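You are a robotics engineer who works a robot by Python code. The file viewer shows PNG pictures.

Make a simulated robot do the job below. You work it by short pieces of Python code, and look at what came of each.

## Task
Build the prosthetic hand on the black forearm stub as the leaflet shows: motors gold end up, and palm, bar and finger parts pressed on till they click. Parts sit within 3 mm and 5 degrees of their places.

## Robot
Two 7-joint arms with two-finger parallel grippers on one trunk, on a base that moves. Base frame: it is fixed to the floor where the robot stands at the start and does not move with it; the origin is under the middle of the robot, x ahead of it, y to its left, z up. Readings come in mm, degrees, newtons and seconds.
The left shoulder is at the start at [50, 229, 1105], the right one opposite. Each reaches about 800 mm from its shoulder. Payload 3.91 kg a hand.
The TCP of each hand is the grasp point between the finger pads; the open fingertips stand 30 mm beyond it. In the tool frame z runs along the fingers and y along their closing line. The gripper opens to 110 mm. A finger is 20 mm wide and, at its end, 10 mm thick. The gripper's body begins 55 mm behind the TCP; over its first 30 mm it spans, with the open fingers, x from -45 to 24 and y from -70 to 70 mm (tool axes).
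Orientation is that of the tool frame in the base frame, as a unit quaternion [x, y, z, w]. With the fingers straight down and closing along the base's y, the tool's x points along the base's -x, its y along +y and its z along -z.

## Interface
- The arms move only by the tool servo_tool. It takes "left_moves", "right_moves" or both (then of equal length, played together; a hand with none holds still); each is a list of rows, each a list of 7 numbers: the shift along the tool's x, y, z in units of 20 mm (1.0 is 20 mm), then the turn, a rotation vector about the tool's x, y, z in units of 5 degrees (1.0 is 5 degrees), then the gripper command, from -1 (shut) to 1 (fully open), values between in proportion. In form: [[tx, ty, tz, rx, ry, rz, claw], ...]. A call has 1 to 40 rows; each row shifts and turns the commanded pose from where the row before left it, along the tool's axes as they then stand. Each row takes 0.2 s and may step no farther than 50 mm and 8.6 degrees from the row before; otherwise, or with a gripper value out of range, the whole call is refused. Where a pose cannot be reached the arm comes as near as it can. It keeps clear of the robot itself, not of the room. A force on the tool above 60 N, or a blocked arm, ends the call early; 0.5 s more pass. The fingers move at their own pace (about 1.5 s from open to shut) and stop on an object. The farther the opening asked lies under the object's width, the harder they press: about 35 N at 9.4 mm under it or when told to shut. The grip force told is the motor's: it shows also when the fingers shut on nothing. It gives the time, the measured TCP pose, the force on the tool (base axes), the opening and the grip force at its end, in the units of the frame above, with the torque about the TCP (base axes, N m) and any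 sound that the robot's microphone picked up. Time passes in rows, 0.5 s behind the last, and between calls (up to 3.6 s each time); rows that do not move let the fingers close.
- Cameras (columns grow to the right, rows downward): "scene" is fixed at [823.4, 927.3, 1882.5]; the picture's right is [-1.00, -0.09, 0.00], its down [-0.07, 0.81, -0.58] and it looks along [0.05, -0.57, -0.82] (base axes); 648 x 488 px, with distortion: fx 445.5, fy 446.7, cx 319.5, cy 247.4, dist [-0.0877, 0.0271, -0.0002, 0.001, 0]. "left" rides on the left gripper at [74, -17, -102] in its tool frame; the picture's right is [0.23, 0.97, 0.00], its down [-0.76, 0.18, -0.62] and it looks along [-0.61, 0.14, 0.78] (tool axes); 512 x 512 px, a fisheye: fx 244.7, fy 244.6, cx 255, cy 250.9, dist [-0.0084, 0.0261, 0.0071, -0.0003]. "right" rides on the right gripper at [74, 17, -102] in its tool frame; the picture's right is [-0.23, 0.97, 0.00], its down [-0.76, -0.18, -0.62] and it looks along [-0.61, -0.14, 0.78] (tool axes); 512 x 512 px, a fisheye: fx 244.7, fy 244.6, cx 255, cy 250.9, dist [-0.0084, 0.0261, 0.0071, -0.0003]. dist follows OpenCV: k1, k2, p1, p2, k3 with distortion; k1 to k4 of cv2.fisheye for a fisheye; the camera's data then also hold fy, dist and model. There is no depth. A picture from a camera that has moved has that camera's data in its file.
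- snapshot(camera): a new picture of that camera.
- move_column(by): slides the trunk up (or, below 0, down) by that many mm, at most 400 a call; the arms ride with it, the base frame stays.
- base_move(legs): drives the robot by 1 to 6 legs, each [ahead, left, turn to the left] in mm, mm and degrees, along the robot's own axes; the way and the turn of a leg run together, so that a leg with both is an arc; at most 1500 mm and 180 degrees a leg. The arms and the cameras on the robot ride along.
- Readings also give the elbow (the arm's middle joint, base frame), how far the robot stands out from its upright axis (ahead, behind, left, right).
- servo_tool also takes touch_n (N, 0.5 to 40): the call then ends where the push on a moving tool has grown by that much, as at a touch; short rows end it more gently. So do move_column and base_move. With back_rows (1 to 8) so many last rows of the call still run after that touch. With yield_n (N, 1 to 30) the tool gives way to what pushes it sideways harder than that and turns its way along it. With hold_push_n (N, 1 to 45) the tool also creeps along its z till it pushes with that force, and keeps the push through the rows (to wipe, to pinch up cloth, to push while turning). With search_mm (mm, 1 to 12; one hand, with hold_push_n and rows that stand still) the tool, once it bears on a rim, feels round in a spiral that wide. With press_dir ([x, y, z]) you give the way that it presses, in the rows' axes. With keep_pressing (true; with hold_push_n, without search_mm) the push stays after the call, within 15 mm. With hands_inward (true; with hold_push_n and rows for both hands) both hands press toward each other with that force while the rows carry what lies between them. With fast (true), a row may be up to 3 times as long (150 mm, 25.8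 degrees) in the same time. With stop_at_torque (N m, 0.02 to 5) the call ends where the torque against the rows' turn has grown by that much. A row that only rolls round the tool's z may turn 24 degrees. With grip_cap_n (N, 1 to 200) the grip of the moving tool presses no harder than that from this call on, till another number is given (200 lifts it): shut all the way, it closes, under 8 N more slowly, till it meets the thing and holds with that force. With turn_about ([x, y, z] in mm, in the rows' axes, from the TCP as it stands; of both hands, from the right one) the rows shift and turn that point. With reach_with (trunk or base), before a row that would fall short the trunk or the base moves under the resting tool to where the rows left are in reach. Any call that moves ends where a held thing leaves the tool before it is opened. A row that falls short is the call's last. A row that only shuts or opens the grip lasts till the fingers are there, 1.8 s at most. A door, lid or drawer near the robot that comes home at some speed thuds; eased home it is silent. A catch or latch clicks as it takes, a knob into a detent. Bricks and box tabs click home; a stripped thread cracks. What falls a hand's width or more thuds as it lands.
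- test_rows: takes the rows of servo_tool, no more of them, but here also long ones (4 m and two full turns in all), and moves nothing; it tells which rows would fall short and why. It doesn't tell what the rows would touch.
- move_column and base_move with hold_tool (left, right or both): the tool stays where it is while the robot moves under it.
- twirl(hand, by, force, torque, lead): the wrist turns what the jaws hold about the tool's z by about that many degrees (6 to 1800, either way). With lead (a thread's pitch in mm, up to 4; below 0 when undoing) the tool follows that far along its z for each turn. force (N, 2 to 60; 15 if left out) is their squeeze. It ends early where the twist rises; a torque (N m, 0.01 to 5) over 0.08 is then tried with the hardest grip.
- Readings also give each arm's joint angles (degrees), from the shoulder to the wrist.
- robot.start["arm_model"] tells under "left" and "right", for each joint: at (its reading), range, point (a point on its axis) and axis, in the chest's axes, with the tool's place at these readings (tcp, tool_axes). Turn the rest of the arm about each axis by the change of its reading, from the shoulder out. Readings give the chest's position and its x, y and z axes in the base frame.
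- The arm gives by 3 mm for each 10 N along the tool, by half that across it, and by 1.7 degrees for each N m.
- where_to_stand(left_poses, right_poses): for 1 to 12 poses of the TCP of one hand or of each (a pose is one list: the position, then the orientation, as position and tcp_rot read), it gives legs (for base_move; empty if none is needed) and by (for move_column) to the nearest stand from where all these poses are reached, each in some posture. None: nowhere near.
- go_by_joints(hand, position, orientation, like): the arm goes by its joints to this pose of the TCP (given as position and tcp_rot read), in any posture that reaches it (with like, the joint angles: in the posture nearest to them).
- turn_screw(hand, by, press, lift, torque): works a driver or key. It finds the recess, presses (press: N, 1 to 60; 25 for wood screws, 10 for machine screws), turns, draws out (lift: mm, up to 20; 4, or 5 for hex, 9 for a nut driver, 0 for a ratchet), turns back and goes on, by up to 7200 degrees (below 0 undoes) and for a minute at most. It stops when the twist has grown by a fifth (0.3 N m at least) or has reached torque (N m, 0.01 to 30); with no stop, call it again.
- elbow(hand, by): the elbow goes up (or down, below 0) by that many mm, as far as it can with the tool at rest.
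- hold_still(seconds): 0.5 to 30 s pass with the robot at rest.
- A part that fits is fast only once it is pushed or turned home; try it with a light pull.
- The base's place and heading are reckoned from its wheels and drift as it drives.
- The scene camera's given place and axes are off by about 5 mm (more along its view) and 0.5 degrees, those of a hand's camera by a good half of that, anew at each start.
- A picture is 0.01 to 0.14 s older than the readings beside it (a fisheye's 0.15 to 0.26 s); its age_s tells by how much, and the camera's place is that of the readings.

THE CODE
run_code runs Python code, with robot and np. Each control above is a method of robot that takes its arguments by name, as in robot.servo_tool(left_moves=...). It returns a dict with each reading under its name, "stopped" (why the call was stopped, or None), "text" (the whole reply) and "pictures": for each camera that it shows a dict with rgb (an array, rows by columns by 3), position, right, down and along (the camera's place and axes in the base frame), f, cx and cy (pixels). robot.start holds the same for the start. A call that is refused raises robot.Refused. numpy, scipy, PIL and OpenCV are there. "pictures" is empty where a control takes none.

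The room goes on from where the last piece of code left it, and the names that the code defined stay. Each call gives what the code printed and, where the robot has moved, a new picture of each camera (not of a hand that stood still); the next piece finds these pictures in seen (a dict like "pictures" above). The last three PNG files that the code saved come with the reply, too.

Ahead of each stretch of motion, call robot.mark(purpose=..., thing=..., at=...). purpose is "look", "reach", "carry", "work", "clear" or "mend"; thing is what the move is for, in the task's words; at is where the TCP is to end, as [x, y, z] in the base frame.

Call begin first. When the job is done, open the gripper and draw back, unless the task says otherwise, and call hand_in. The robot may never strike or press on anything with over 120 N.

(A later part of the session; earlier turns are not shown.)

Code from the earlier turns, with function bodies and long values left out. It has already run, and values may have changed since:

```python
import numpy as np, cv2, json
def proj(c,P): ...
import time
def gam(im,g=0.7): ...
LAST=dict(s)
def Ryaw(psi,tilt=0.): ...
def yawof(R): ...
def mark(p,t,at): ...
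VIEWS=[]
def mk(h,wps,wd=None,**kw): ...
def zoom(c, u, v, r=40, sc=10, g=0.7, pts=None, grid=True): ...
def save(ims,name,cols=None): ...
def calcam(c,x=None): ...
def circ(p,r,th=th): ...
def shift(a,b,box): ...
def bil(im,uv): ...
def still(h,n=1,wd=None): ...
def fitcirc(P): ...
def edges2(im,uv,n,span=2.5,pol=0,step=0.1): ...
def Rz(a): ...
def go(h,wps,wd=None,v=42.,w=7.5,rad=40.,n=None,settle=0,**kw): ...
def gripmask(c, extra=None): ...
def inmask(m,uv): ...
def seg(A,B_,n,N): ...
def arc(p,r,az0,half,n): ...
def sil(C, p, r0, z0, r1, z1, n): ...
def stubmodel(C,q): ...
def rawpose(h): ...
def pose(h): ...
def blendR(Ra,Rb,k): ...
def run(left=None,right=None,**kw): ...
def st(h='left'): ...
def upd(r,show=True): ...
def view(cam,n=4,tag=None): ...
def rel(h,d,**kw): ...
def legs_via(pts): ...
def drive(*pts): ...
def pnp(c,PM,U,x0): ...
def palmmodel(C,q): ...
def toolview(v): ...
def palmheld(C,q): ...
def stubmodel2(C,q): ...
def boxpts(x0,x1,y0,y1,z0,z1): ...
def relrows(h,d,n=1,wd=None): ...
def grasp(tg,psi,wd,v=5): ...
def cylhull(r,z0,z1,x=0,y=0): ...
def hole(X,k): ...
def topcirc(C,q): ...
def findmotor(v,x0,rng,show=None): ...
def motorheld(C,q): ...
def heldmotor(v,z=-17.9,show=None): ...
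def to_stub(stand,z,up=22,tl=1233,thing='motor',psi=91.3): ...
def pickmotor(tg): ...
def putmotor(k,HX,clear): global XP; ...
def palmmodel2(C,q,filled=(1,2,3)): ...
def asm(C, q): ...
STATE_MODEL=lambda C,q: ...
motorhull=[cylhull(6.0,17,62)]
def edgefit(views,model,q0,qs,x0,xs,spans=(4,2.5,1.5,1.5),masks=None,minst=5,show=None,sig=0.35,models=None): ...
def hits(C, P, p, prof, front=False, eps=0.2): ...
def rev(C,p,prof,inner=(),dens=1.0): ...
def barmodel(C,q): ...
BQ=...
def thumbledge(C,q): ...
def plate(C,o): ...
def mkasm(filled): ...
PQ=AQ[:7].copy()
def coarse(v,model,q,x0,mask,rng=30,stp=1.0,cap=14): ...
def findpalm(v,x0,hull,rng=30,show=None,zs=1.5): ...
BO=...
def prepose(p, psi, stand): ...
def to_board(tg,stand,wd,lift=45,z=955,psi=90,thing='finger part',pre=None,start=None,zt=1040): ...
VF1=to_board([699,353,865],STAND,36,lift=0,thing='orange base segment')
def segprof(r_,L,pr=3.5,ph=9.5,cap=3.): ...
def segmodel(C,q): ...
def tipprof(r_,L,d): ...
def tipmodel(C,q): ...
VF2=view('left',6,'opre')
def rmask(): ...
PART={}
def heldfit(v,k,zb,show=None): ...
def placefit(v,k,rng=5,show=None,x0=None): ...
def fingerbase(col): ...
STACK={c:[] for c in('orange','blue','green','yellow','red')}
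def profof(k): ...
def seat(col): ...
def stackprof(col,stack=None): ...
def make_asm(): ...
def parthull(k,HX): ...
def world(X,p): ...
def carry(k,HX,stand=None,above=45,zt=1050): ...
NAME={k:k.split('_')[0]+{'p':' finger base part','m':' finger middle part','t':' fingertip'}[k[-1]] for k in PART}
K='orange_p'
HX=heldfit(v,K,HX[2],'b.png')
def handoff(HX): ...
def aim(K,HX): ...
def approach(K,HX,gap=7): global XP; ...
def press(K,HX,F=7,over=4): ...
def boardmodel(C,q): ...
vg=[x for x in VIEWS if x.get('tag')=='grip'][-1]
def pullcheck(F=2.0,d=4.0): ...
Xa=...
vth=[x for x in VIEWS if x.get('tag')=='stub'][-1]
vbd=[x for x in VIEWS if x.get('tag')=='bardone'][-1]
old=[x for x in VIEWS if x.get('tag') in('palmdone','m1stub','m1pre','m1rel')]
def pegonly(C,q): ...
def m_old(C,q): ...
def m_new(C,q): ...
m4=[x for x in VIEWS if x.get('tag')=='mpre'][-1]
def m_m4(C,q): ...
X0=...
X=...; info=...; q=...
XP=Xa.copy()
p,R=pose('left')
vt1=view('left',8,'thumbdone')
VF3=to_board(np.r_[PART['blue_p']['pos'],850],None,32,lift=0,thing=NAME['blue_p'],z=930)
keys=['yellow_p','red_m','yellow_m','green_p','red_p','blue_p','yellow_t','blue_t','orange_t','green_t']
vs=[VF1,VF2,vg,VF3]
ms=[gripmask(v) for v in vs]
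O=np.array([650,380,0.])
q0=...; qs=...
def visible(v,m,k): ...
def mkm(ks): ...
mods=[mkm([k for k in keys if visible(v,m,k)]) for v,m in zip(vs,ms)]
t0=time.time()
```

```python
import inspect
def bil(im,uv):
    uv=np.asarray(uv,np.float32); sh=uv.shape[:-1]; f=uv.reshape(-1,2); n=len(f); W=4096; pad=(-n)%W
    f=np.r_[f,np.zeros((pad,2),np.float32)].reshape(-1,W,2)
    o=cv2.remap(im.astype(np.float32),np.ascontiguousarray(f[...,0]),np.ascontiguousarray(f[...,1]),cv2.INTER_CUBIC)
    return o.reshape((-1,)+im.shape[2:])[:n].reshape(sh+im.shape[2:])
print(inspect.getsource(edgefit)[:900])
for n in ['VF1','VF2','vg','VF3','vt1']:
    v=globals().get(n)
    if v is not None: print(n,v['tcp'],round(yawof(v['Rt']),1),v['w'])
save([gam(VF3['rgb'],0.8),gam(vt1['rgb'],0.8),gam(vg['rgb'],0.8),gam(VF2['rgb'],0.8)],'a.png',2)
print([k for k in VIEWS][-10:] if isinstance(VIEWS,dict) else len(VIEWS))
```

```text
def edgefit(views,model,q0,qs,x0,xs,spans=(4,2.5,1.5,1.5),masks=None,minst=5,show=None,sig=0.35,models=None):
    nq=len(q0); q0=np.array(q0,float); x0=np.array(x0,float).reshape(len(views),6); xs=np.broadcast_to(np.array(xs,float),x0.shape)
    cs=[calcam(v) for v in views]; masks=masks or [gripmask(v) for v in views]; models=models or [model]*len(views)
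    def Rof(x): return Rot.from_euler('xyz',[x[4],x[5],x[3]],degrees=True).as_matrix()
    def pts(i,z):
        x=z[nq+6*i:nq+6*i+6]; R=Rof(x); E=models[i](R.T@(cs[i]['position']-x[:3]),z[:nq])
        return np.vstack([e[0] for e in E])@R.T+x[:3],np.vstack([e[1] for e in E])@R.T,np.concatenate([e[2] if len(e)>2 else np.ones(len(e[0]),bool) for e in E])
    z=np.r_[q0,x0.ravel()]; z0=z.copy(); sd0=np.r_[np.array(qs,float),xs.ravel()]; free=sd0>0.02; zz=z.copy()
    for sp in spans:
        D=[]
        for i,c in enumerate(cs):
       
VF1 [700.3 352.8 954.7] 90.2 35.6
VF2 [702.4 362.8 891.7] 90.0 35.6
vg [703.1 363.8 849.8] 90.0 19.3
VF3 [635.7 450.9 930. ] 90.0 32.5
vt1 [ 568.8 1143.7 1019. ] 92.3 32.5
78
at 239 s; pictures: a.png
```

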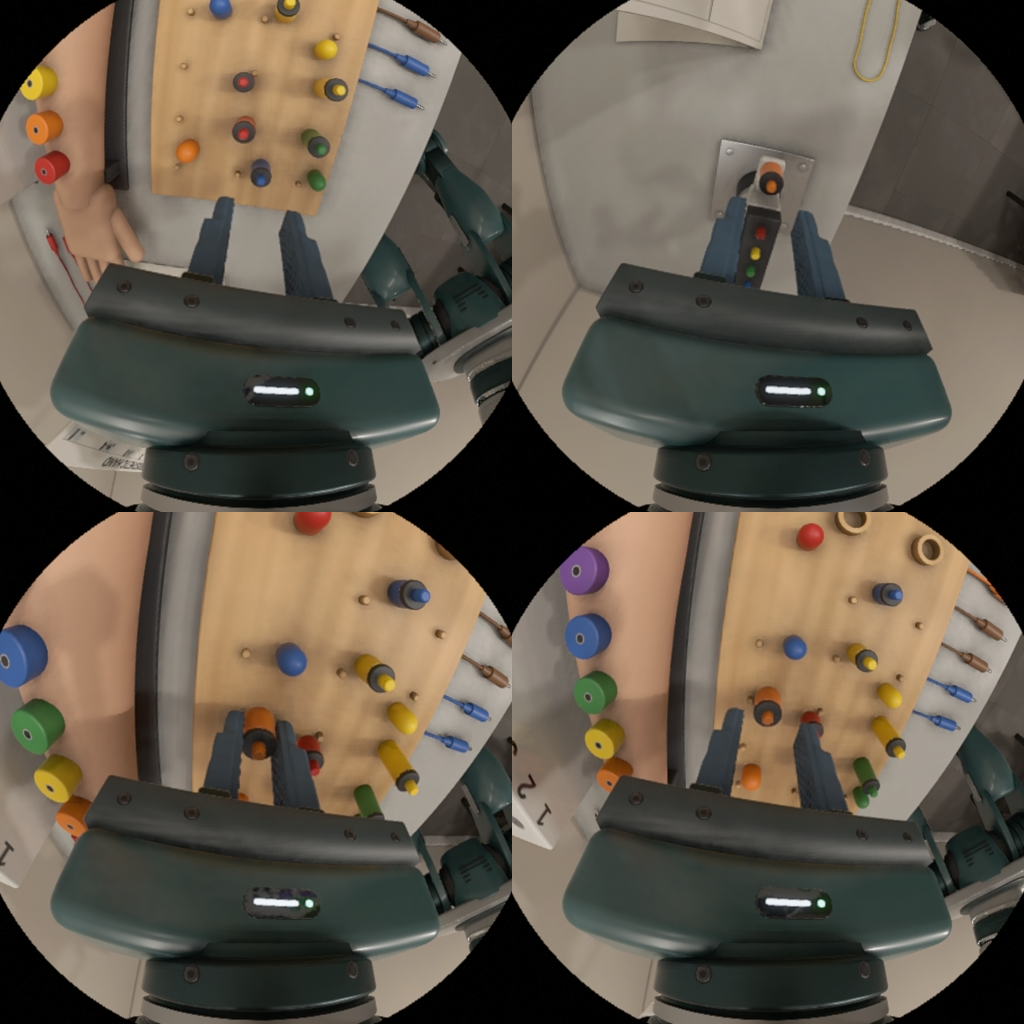

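```python
import time
t0=time.time()
KS=['blue_p','red_p','green_p','yellow_p','red_m','yellow_m','blue_m','orange_t','blue_t','green_t','yellow_t','red_t']
vs=[VF1,VF2,vg,VF3]
def fitparts(vs,KS,zb0,iters=(2.5,1.5,1.2),tsd=0.7):
    cs=[calcam(v) for v in vs]; ms=[gripmask(v) for v in vs]
    # params: zb, per view dx,dy,dz ; per part x,y,r,L
    z=np.r_[zb0,np.zeros(3*len(vs)),np.concatenate([np.r_[PART[k]['pos'],PART[k]['q'][:2]*0.98] for k in KS])]; z0=z.copy()
    sd0=np.r_[5,np.full(3*len(vs),tsd),np.tile([3,3,0.5,2],len(KS))]; o=1+3*len(vs)
    def P_(i,j,z):
        k=KS[j]; x,y,r,L=z[o+4*j:o+4*j+4]; q=PART[k]['q'].copy(); q[:2]=r,L
        if PART[k]['tip']: q[2]=r
        else: q[2:]=3.5,9.5,3
        b=np.array([x,y,z[0]])+z[1+3*i:4+3*i]; e=PART[k]['mod'](cs[i]['position']-b,q)[0]; return e[0]+b,e[1],e[2]
    for sp in iters:
        D={}
        for i,c in enumerate(cs):
            for j,k in enumerate(KS):
                P,N,V=P_(i,j,z); uv=proj(c,P); n=proj(c,P+0.3*N)-uv; n/=np.linalg.norm(n,axis=1)[:,None]+1e-12
                ok=inmask(ms[i],uv)&V
                if ok.sum()<0.7*V.sum(): continue
                e=uv.copy(); s_=np.zeros(len(uv)); e[ok],s_[ok]=edges2(c['rgb'].astype(np.float32),uv[ok],n[ok],sp); ok&=s_>5
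                D[i,j]=(e,n,ok)
        for it in range(4):
            J=[];r=[]
            for (i,j),(e,n,ok) in D.items():
                f=lambda z:((proj(cs[i],P_(i,j,z)[0][ok])-e[ok])*n[ok]).sum(1)
                r0=f(z); Jb=np.zeros((len(r0),len(z)))
                for a in [0,1+3*i,2+3*i,3+3*i]+list(range(o+4*j,o+4*j+4)):
                    zz=z.copy(); zz[a]+=0.01; Jb[:,a]=(f(zz)-r0)/0.01
                w=1/0.35/np.sqrt(1+(r0/0.5)**2); J.append(Jb*w[:,None]); r.append(r0*w)
            J=np.vstack(J+[np.diag(1/sd0)]); r=np.concatenate(r+[(z-z0)/sd0]); z=z-np.linalg.lstsq(J,r,rcond=None)[0]
    sd=np.sqrt(np.diag(np.linalg.inv(J.T@J)))
    print('zb',round(z[0],2),round(sd[0],2),'view offs',np.round(z[1:o].reshape(-1,3),2).tolist())
    for j,k in enumerate(KS): print(k,np.round(z[o+4*j:o+4*j+4],2).tolist(),np.round(sd[o+4*j:o+4*j+4],2).tolist(),[i for i in range(len(vs)) if (i,j) in D])
    return z,o
ZF,o_=fitparts(vs,KS,811.)
print(time.time()-t0)
```

```text
zb 812.23 0.62 view offs [[-0.68, -0.49, 0.64], [-0.04, 0.71, -0.5], [0.59, 0.22, -0.61], [0.55, -0.56, 0.5]]
blue_p [632.64, 447.09, 8.83, 27.34] [0.37, 0.5, 0.06, 0.49] [3]
red_p [655.1, 409.99, 8.7, 39.12] [0.35, 0.44, 0.08, 0.89] [3]
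green_p [595.71, 406.88, 8.81, 35.42] [0.42, 0.41, 0.04, 0.18] [0, 1, 3]
yellow_p [597.05, 360.2, 8.7, 37.82] [0.42, 0.35, 0.04, 0.18] [0, 1, 2, 3]
red_m [663.78, 372.62, 8.27, 22.14] [0.34, 0.36, 0.04, 0.22] [0, 3]
yellow_m [646.49, 305.79, 8.21, 25.12] [0.36, 0.33, 0.04, 0.19] [0, 1, 2]
blue_m [643.05, 254.53, 8.25, 18.28] [0.36, 0.36, 0.04, 0.19] [0, 1, 2]
orange_t [701.24, 441.06, 9.44, 23.81] [0.33, 0.47, 0.05, 0.22] [0, 1, 3]
blue_t [695.39, 314.23, 7.92, 22.86] [0.33, 0.33, 0.04, 0.4] [0, 1, 2]
green_t [579.49, 442.86, 7.77, 23.46] [0.47, 0.49, 0.08, 0.53] [3]
yellow_t [608.87, 327.91, 7.85, 24.04] [0.4, 0.33, 0.04, 0.16] [0, 1, 2, 3]
red_t [705.92, 236.13, 7.89, 23.74] [0.33, 0.39, 0.05, 0.5] [0, 1]
13.478896617889404
at 239 s; pictures: none, as the robot has not moved
```

```python
ZB=811.8
for j,k in enumerate(KS):
    x,y,r,L=ZF[o_+4*j:o_+4*j+4]; PART[k]['pos']=np.array([x,y]); q=PART[k]['q']; q[:2]=r,L
    if PART[k]['tip']: q[2]=r
    else: q[2:]=3.5,9.5,3
PART['red_p']['q'][1]=35.0; PART['green_m']['q'][:]=8.25,22.6,3.5,9.5,3
for k in PART:
    if k.endswith('_p') and k!='orange_p': PART[k]['q'][0]=8.75
# orange base from the two pre-grasp views
P=PART['orange_p']
q,X,info=edgefit([VF1,VF2],segmodel,[10.1,30.5,3.8,9.5,3],[.5,2,.4,.5,.4],[[702.4,363,ZB+.5,0,0,0],[703,364,ZB-.5,0,0,0]],[2,2,.5,.01,.01,.01],show='a.png'); print(q,X,info['med'],info['inl'])
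save([zoom(vg,246,141,20,12),zoom(vg,342,160,20,12),zoom(VF3,250,172,30,8),zoom(vt1,258,180,30,8)],'b.png',2)
```

```text
[10.1 30.6  4.   9.4  2.8] [[702.8 361.5 812.    0.    0.    0. ]
 [703.8 362.3 811.6   0.    0.    0. ]] [0.19, 0.21] [0.86, 0.88]
at 239 s; pictures: a.png, b.png
```

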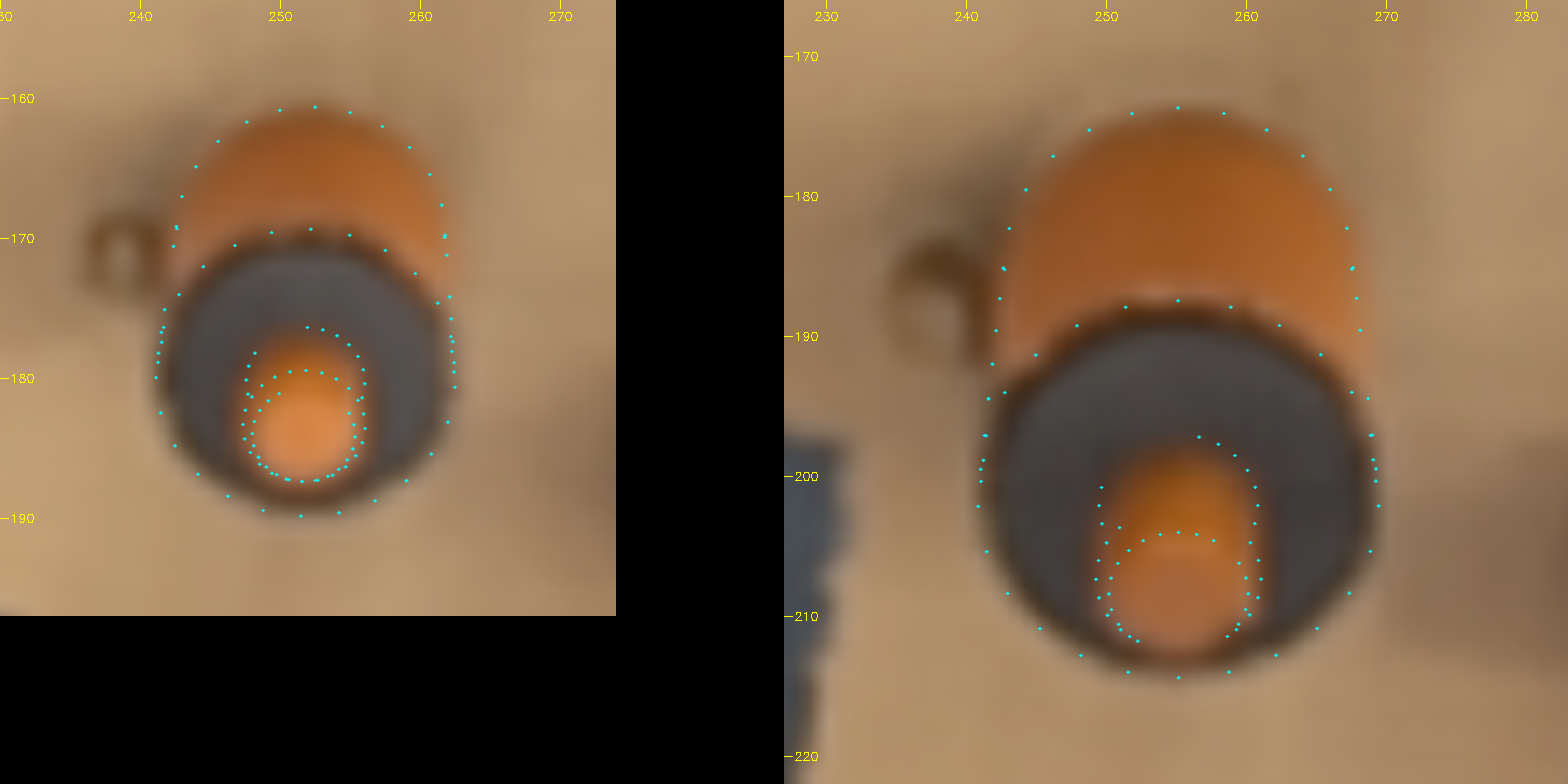

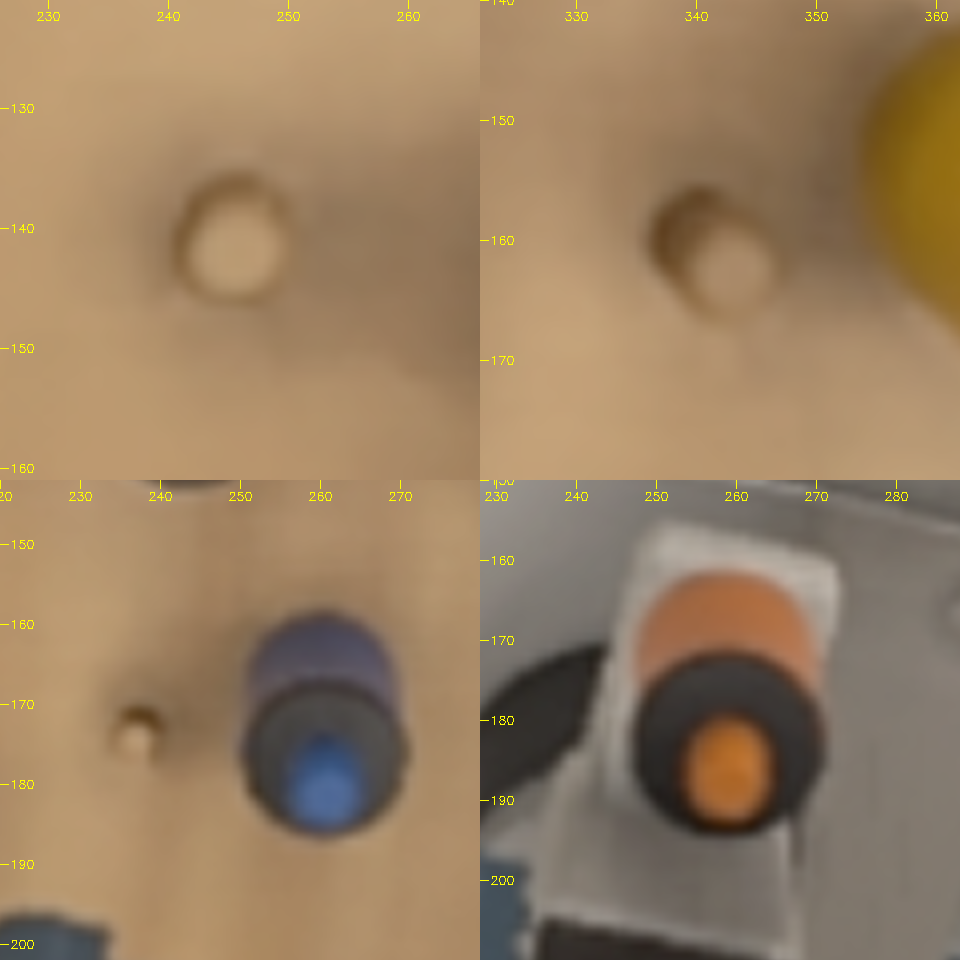

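```python
PART['orange_p']['q'][:]=10.1,30.6,3.9,9.4,2.8
STACK['orange'].append(('orange_p',fingerbase('orange'))); ASM=make_asm()
def toph(k):
    q=PART[k]['q']; return q[1]+(0 if PART[k]['tip'] else q[3])
def pregrasp(K,x,wd,psi=90,up=42):
    # x: part position; go to fingertips (up-30) above its top
    p,R=pose('left'); tg=np.array([x[0],x[1],ZB+toph(K)+up]); mark('reach',NAME[K],[x[0],x[1],ZB+39])
    go('left',[(tg+[0,0,min(20,0.5*(p[2]-tg[2]))],Ryaw(psi)),(tg,Ryaw(psi))],wd,v=16,rad=12,settle=2)
    v=view('left',8,'pregrasp'); x=placefit(v,K,3,'a.png',np.r_[x[:2],ZB,0,0,0]); print('off',x[:2]-pose('left')[0][:2],'raw',x[:2]-v['tcp'][:2]); return v,x
K='blue_p'; x=placefit(VF3,K,3)
vp,x=pregrasp(K,x,29)
```

```text
blue_p [633.24, 446.44, 812.87] (10.8, 0) [99] [0.2] [0.87]
>> stops so far: 2, the hardest at 64 N
left read [632.5 446.3 891.2] est [633.  446.4 890.8] yaw 89.9 zax [-0.1  0.1] F [-0.2 -0.9 -0.8] T [-16. -12. -30.] w 29.5 g 0.1
   q [75.1, 44.9, -92.8, 103.8, -103.5, 79.9, 8.3] base [173.1 569.6 -37.7] chest z 1199.8 t 239.8
blue_p [632.87, 445.87, 813.27] (9.1, 0) [100] [0.3] [0.86]
off [-0.1 -0.5] raw [-0.1 -0.5]
at 240 s; pictures: scene, left, a.png
```

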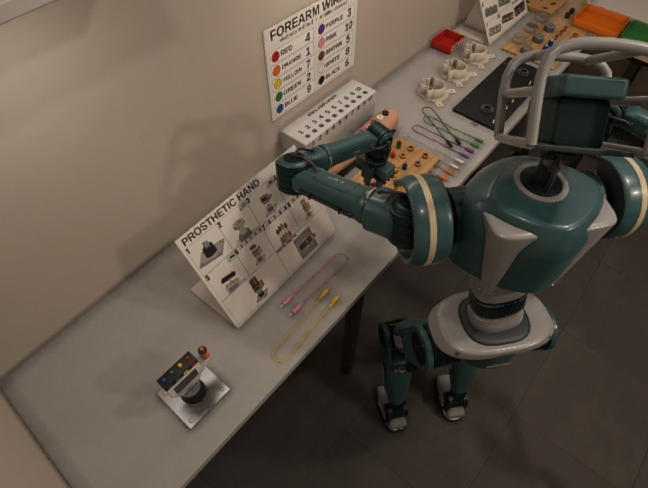

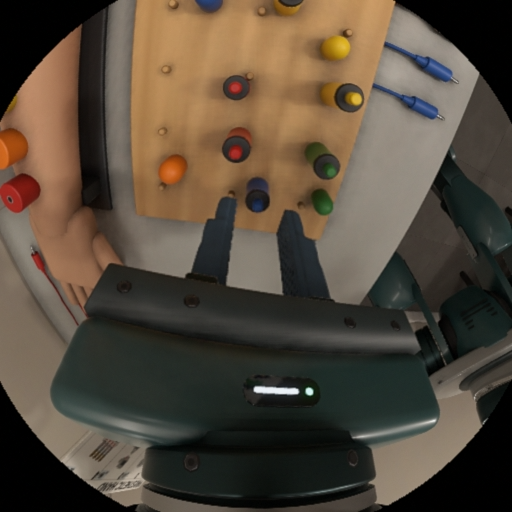

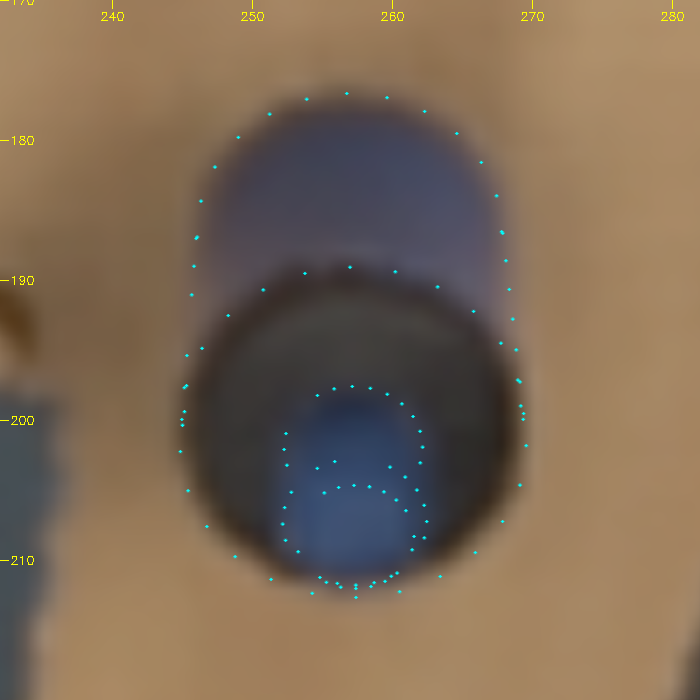

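```python
def atz(v,x,z):
    # slide a fitted position along the camera ray (through the part's middle) to base height z
    C=calcam(v)['position']; m=x[:3]+[0,0,15]; t=(z+15-C[2])/(m[2]-C[2]); return (C+(m-C)*t)[:2]
xy=atz(vp,x,ZB+0.3); print(xy)
grasp([xy[0],xy[1],ZB+39],90,29)
vg=view('left',8,'grip'); zb=-(0.5*(pose('left')[0][2]+rawpose('left')[0][2])-ZB); print(zb)
HX=heldfit(vg,K,zb,'a.png')
```

```text
[632.7 446.4]
>> stops so far: 2, the hardest at 64 N
left read [632.9 447.3 851.3] est [632.8 446.7 851. ] yaw 89.9 zax [-0.1  0.1] F [0.  0.5 0.3] T [-14.   2. -20.] w 29.5 g 0.0
   q [71.1, 43.4, -94.5, 100.3, -107.0, 75.7, 7.5] base [173.1 569.6 -37.7] chest z 1199.8 t 242.3
>> stops so far: 2, the hardest at 64 N
left read [632.8 447.3 851.4] est [632.8 446.8 851. ] yaw 89.9 zax [ 0.3 -0.3] F [ 0.1 -1.   1.4] T [22.  3. 10.] w 16.9 g 35.3
   q [71.0, 43.6, -94.5, 100.8, -107.6, 75.4, 7.9] base [173.1 569.6 -37.7] chest z 1199.8 t 243.1
-39.408750000000055
held [0.03, -0.23, -39.01, 0.0, 0.39, 0.5] [61] [0.39] [0.66] [0.12, 0.24, 0.45, 0.0, 0.3, 0.19]
at 243 s; pictures: scene, left, a.png
```

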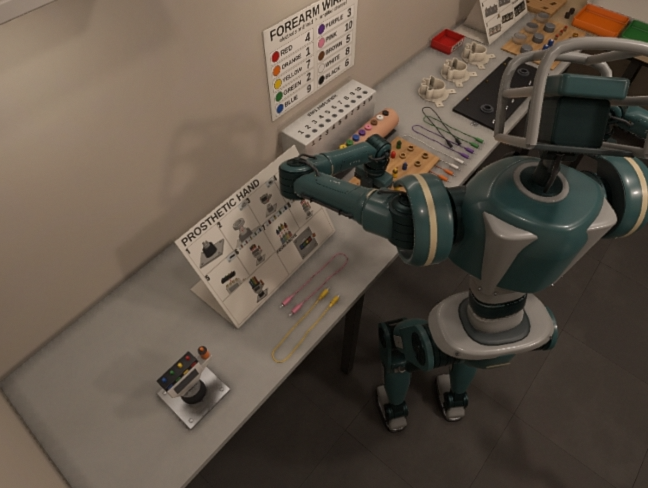

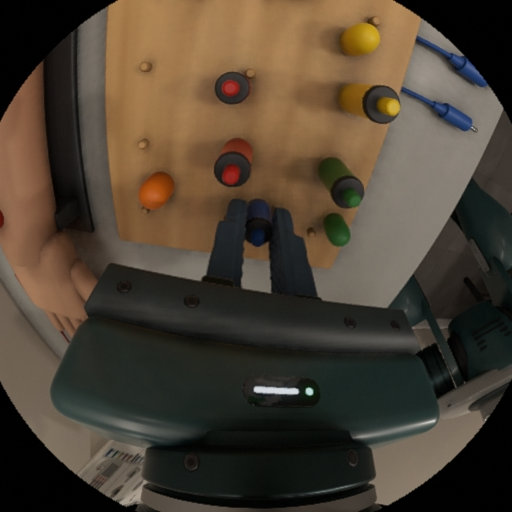

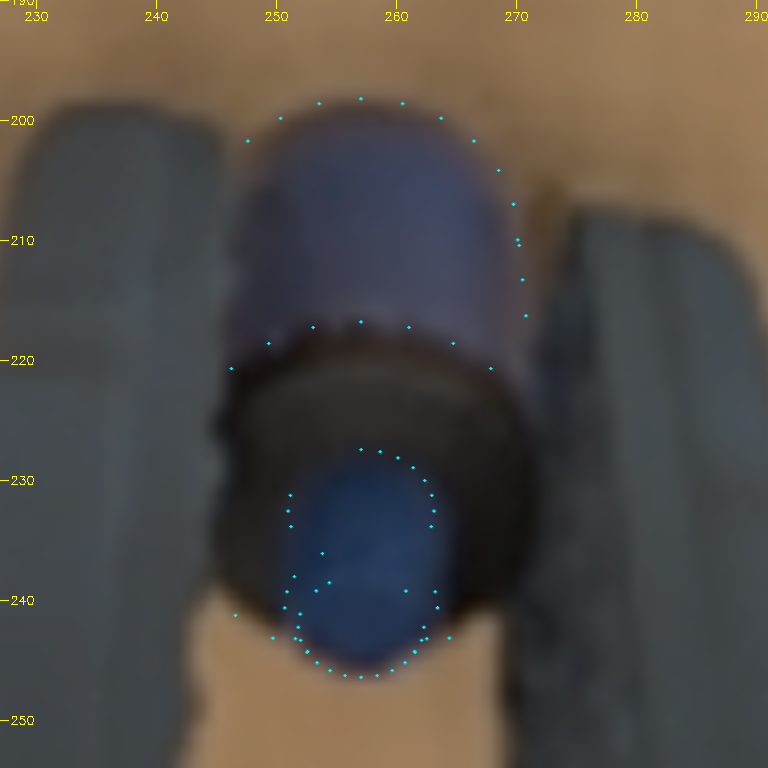

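```python
vc=carry(K,HX,above=40)
XP=findpalm(vc,XP,parthull(K,HX),4,show='a.png')
HX2=heldfit(vc,K,HX[2],'b.png')
```

```text
>> stops so far: 2, the hardest at 64 N
left read [ 564.6 1242.4 1041.7] est [ 564.9 1242.6 1043.2] yaw 92.1 zax [0.3 0. ] F [ 0.  -0.6 -0.2] T [-9. 30.  0.] w 16.8 g 35.1
   q [87.3, 131.7, -84.1, 52.0, -90.9, 94.0, -129.5] base [173.1 569.6 -37.7] chest z 1199.7 t 249.1
palm [564.72, 1210.35, 939.03, 2.6, 0.16, 0.12] (11.3, 3.3) [430] [0.2] [0.89] [0.03, 0.03, 0.14, 0.03]
held [-0.1, -0.23, -39.11, 0.0, -0.09, 0.33] [63] [0.36] [0.76] [0.11, 0.25, 0.45, 0.0, 0.33, 0.17]
at 249 s; pictures: scene, left, a.png, b.png
```

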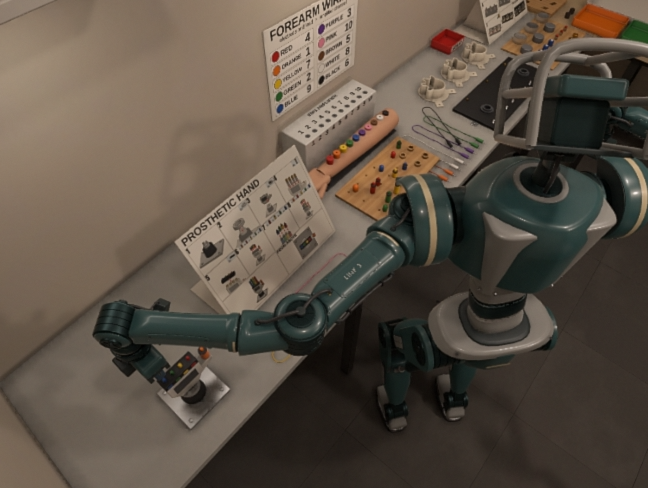

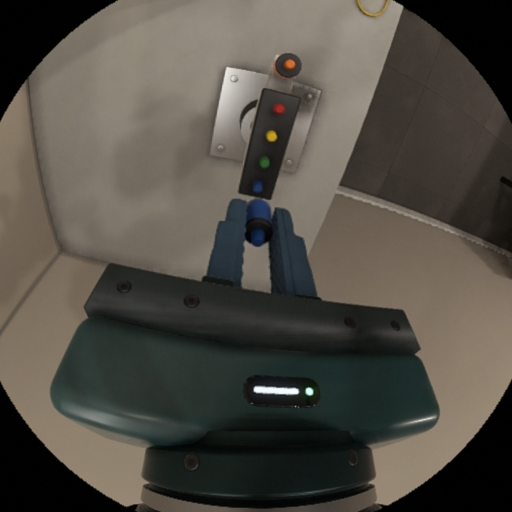

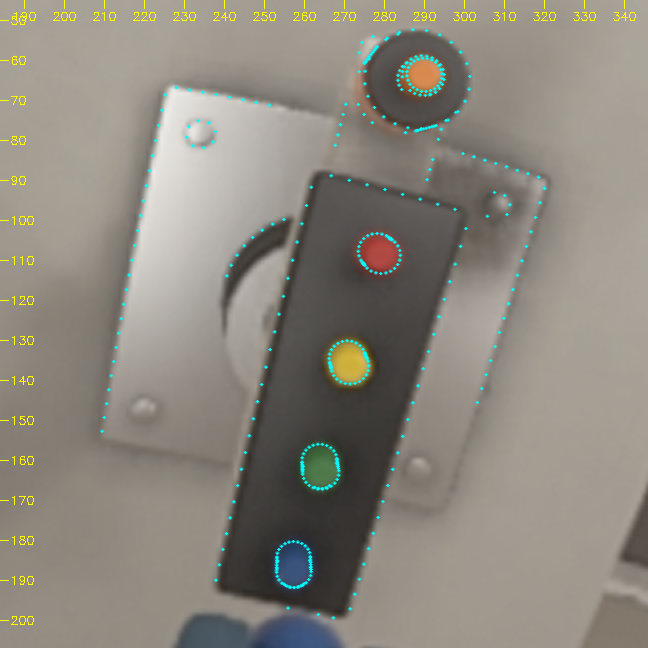

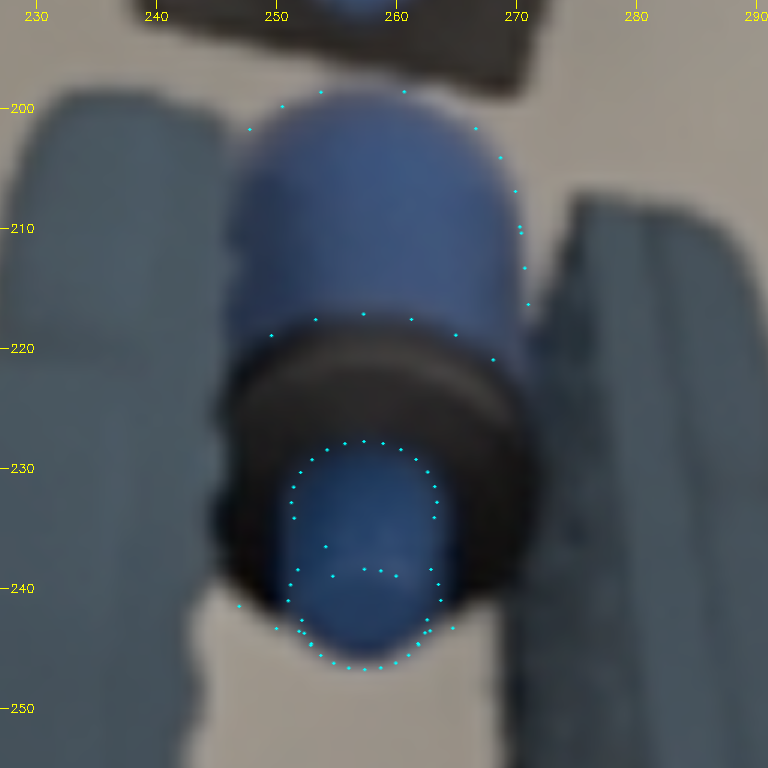

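```python
HX=(HX+HX2)/2
va,d=approach(K,HX)
```

```text
>> stops so far: 2, the hardest at 64 N
left read [ 564.4 1243.3 1012.3] est [ 564.3 1243.4 1012.5] yaw 92.6 zax [0.2 0.1] F [-0.2  0.7 -0.1] T [-22.  -3.  10.] w 16.8 g 35.2
   q [91.5, 131.6, -89.8, 51.7, -91.5, 90.3, -129.3] base [173.1 569.6 -37.7] chest z 1206.5 t 250.4
palm [565.04, 1209.4, 936.78, 2.35, 0.07, 0.18] (9.9, 0) [388] [0.31] [0.88] [0.03, 0.03, 0.14, 0.03]
corr [  0.4  -0.8 -18.7]
at 250 s; pictures: scene, left, a.png
```

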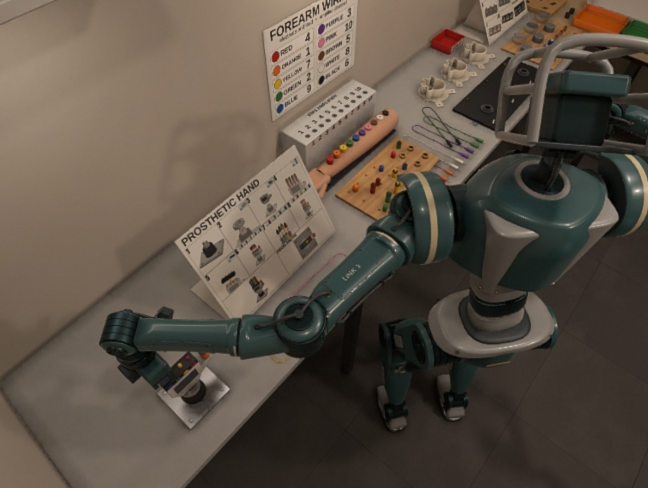

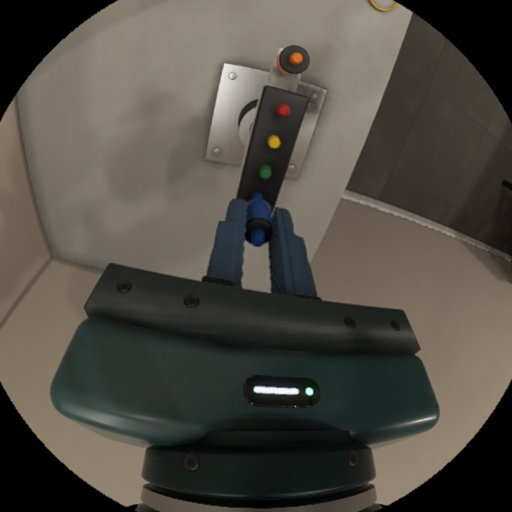

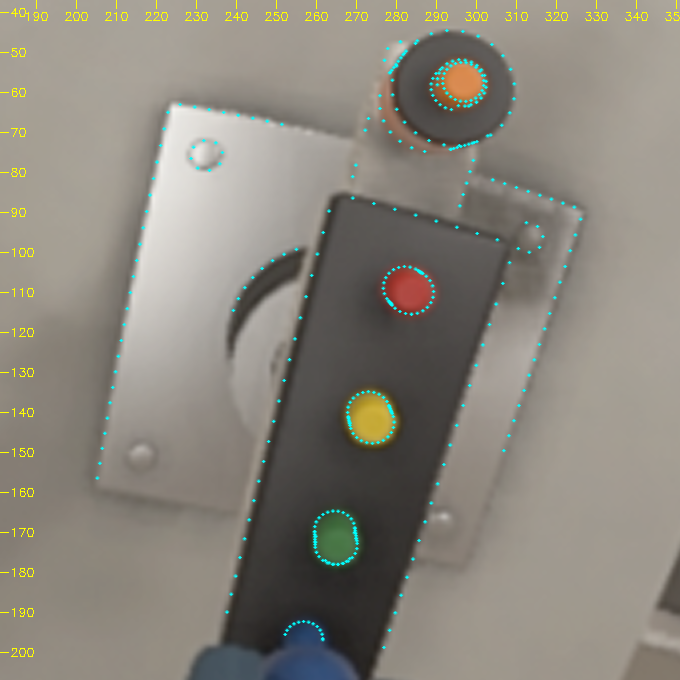

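```python
def localfit(v,XP,hull,show=None,zs=1.5):
    def f(C,q):
        E=ASM(C,q); n=len(E); return E[n-9:n-5]+E[n-4:]   # bar edges and the four fingers
    m=gripmask(v,hull)
    _,X,info=edgefit([v],f,[0.],[1e-3],[np.r_[XP[:4],0,0]],[3,3,zs,1.5,.1,.1],masks=[m],spans=(1.5,1.5,1.2),show=show)
    print('local',np.round(X[0],2).tolist(),info['n'],info['med'],info['inl'],np.round(info['sd'][1:5],2).tolist()); return X[0]
for v in (vc,va):
    XL=localfit(v,XP,parthull(K,HX),'a.png'); print(world(XL,seat('blue')),'rel',world(XL,seat('blue'))-v['tcp'])
print(world(XP,seat('blue')),va['tcp'],HX)
```

```text
local [564.89, 1210.11, 939.76, 2.77, -0.01, -0.05] [234] [0.21] [0.93] [0.05, 0.08, 0.24, 0.07]
[ 564.2 1243.1  957.6] rel [ -0.7   0.5 -85.6]
local [565.31, 1209.06, 937.88, 2.67, -0.06, -0.08] [190] [0.3] [0.87] [0.05, 0.07, 0.22, 0.08]
[ 564.7 1242.   955.7] rel [  0.4  -1.4 -56.7]
[ 564.7 1242.3  954.7] [ 564.3 1243.4 1012.5] [ -0.   -0.2 -39.1   0.    0.1   0.4]
at 250 s; pictures: a.png
```

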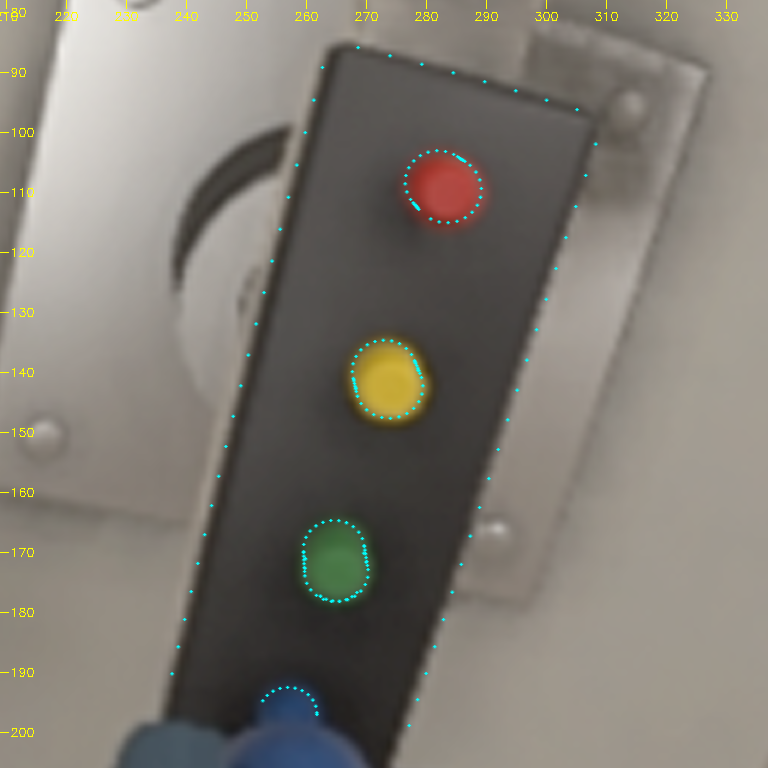

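```python
XP[1]-=0.15; XP[2]+=0.5
ok=press(K,HX); print(ok, LAST['text'][-400:])
```

```text
>> heard: snap | stops so far: 2, the hardest at 64 N | stopped in row 10 (left hand): the force on the tool changed by as much as was asked; the commanded pose now lies on the row's line, as far along as the tool got
left read [ 564.9 1242.5  995.6] est [ 564.9 1242.5  995.6] yaw 92.6 zax [ 0.1 -0.1] F [0.3 0.8 3. ] T [-86.   0.  10.] w 16.8 g 34.8
   q [93.2, 131.7, -92.5, 52.0, -91.4, 88.5, -129.0] base [173.1 569.6 -37.7] chest z 1206.4 t 252.8
height over seat 1.3
True .7, 363.2, -73.2]
stands out: [348.0, 295.0, 827.0, 602.0]
chest position: [471.6, 362.3, 1206.4]
chest axes: [[0.2832, -0.9591, -0.0001], [0.9591, 0.2832, 0.0003], [-0.0003, -0.0001, 1.0]]
heard: snap
stops so far: 2, the hardest at 64 N
stopped in row 10 (left hand): the force on the tool changed by as much as was asked; the commanded pose now lies on the row's line, as far along as the tool got
at 253 s; pictures: scene, left
```

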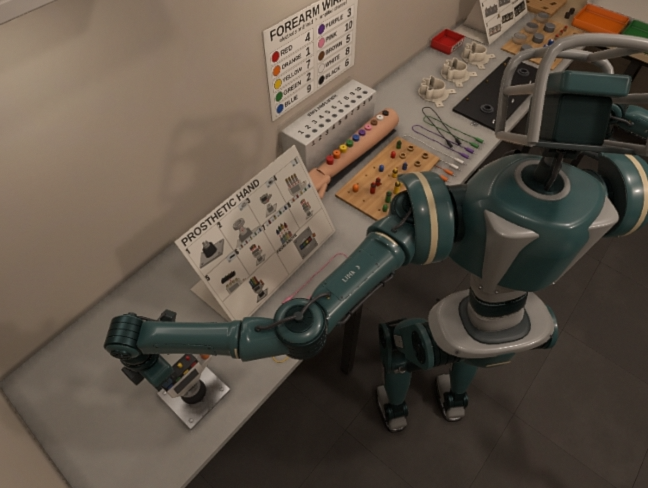

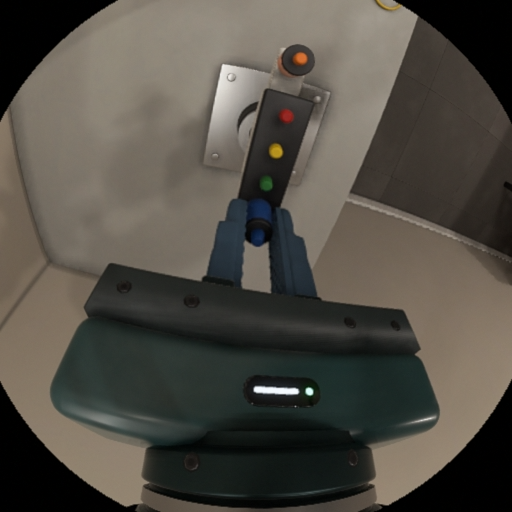

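```python
vs_=view('left',6,'seated'); XS=findpalm(vs_,XP,parthull(K,HX),0); print('seat-part rel',aim(K,HX)-vs_['tcp'], world(XS,seat('blue'))-Rz(XS[3])@handoff(HX)-vs_['tcp'])
ok=pullcheck(); print(LAST['text'][-300:])
```

```text
palm [565.17, 1210.41, 935.79, 2.29, 0.16, 0.2] None [370] [0.38] [0.83] [0.03, 0.03, 0.13, 0.04]
seat-part rel [-0.1 -0.1 -1.3] [ 0.1  1.1 -2.8]
>> stops so far: 2, the hardest at 64 N | stopped in row 7 (left hand): the force on the tool changed by as much as was asked; the commanded pose now lies on the row's line, as far along as the tool got
pull: F before [0.3 0.8 3. ] after [ 0.2 -0.3  0.2] dz read 0.0 holds
471.9, 362.5, 1206.5]
chest axes: [[0.2833, -0.959, 0.0001], [0.959, 0.2833, 0.0], [0.0, 0.0001, 1.0]]
stops so far: 2, the hardest at 64 N
stopped in row 7 (left hand): the force on the tool changed by as much as was asked; the commanded pose now lies on the row's line, as far along as the tool got
at 255 s; pictures: scene
```

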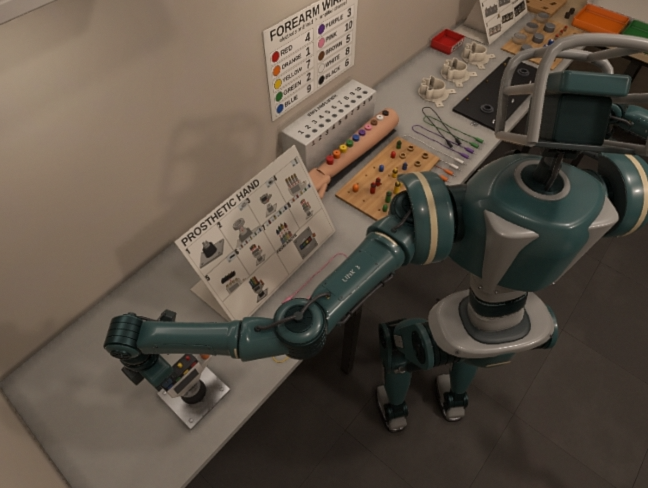

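```python
def stacktop():
    z=[]
    for c in STACK:
        b,pr,_=stackprof(c); z.append(b[2]+pr[-1][0])
    return XP[2]+max(z)
def placed(K):
    global ASM
    col=K.split('_')[0]; STACK[col].append((K,seat(col))); ASM=make_asm()
def release(K,wd):
    p,R=pose('left'); lift=max(stacktop()+8+30-p[2],25); mark('clear',NAME[K],p+[0,0,lift])
    run(still('left',1,wd)); 
    if LAST['left_width']<wd-3: run(still('left',1,wd))
    print('open',LAST['left_width'],'lift',round(lift,1)); return lift
def fetch(K,lift,wd,stand=None,up=44,psi=90):
    p,R=pose('left'); xy=PART[K]['pos']; end,ps=prepose([xy[0],xy[1],ZB+toph(K)+up+(25 if stand is not None else 0)],psi,stand)
    zt=max(p[2]+lift+22,1045)
    mark('reach',NAME[K],[xy[0],xy[1],ZB+39])
    wps=[(p+[0,0,lift+20],None),([p[0]+30,p[1]-150,zt],None),([665,790,max(1045,zt-25)],None)]
    wps+=[([min(end[0],675),max(end[1]+40,min(560,end[1]+130)),1015],Ryaw(ps)),(end+[0,0,40],Ryaw(ps)),(end,Ryaw(ps))]
    # first stretch straight up and slower, so that the open fingers leave the parts cleanly
    r1=mk('left',[(p+[0,0,lift-8],None)],v=16); s0=(p+[0,0,lift-8],R)
    rows=r1+mk('left',wps,wd,rad=80,start=s0)+(still('left',2,wd) if stand is None else [])
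    print('rows',len(rows))
    t=robot.test_rows(left_moves=rows[:40])['text']
    if 'short' in t: raise RuntimeError(t)
    run(rows[:40]); 
    if len(rows)>40 and LAST['stopped'] is None: run(rows[40:])
    st()
    if stand is not None: drive(stand); st()
    v=view('left',8,'pregrasp'); x=placefit(v,K,5 if stand is None else 20,'a.png'); xy=atz(v,x,ZB+0.3); print('part',xy,'off',xy-pose('left')[0][:2]); return v,xy
placed(K); print(stacktop())
```

```text
991.9941042655965
at 255 s; pictures: none, as the robot has not moved
```

```python
lift=release(K,29); K='green_p'
vp,xy=fetch(K,lift,29)
```

```text
>> stops so far: 2, the hardest at 64 N
open 29.0 lift 34.4
rows 29
>> stops so far: 2, the hardest at 64 N
left read [595.8 407.7 903.4] est [595.7 407.2 901.7] yaw 90.0 zax [0.1 0.1] F [ 0.4  0.1 -0.2] T [ -2. -14.  10.] w 29.0 g 0.0
   q [73.9, 36.9, -90.3, 103.1, -105.0, 83.4, 15.2] base [173.1 569.6 -37.7] chest z 1206.7 t 261.1
green_p [594.34, 406.31, 811.01] (7.8, 5.1) [92] [0.29] [0.87]
part [594.5 405.9] off [-1.3 -1.3]
at 261 s; pictures: scene, left, a.png
```

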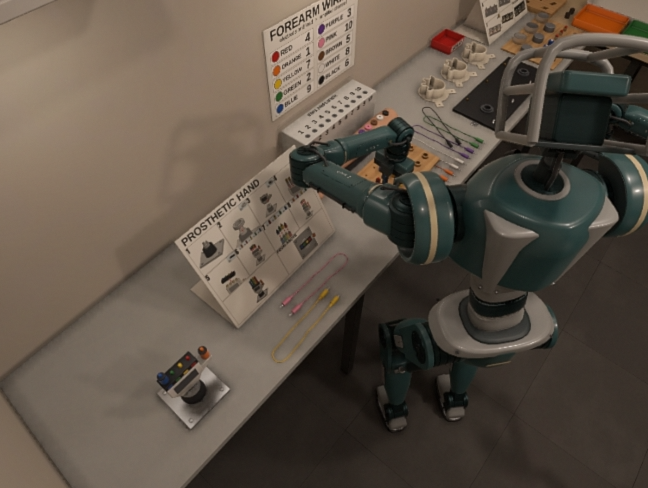

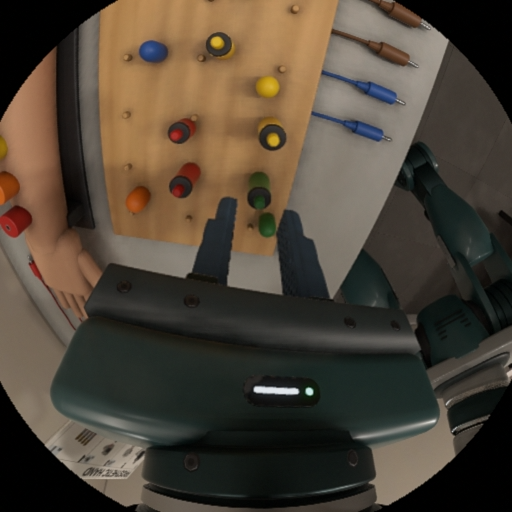

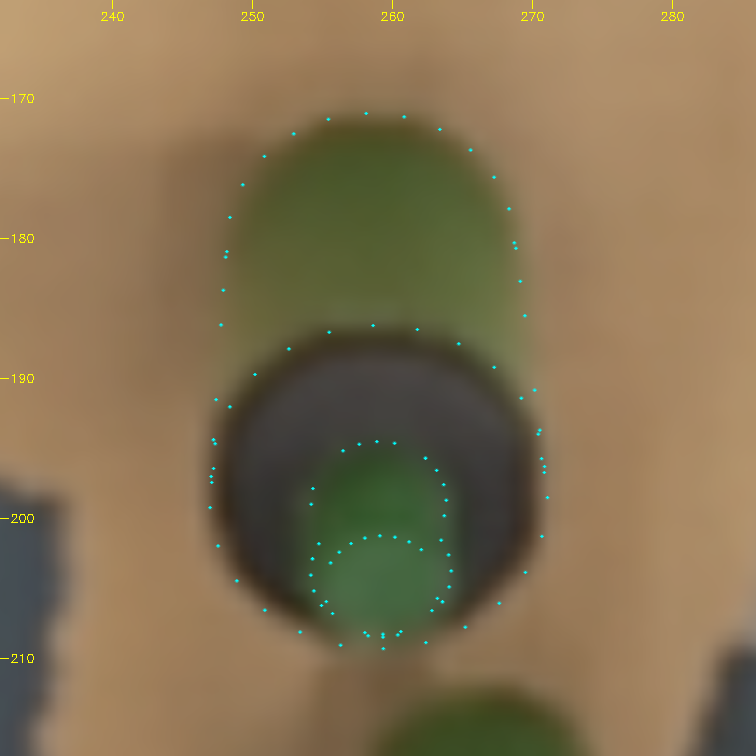

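```python
def take(K,xy,wd,h=39,psi=90):
    grasp([xy[0],xy[1],ZB+h],psi,wd)
    if abs(LAST['left_width']-2*PART[K]['q'][0]+0.6)>1.6: raise RuntimeError('odd width')
    v=view('left',8,'grip'); zb=-(0.5*(pose('left')[0][2]+rawpose('left')[0][2])-ZB); print('zb',round(zb,2))
    return v,heldfit(v,K,zb,'a.png')
for k in PART:
    if not PART[k]['tip'] and k!='orange_p': PART[k]['q'][2]=3.8
vg,HX=take(K,xy+[0,0.2],29)
```

```text
>> stops so far: 2, the hardest at 64 N
left read [595.5 405.9 852.1] est [594.8 406.  851.3] yaw 89.9 zax [0.2 0. ] F [ 0.1 -0.   0.4] T [-40.  21.   0.] w 29.0 g 0.0
   q [69.1, 35.1, -92.8, 98.8, -109.6, 78.4, 14.1] base [173.1 569.6 -37.7] chest z 1206.6 t 263.8
>> stops so far: 2, the hardest at 64 N
left read [595.7 406.  852.1] est [594.9 406.  851.3] yaw 89.9 zax [-0.2 -0.3] F [-0.1 -0.2  0.2] T [  3. -22.  20.] w 17.0 g 35.2
   q [69.0, 35.4, -92.6, 98.8, -109.4, 78.0, 13.8] base [173.1 569.6 -37.7] chest z 1206.6 t 264.6
zb -39.92
held [-0.17, 0.64, -41.11, 0.0, 0.9, 0.28] [54] [0.28] [0.83] [0.13, 0.24, 0.43, 0.0, 0.25, 0.17]
at 265 s; pictures: scene, left, a.png
```

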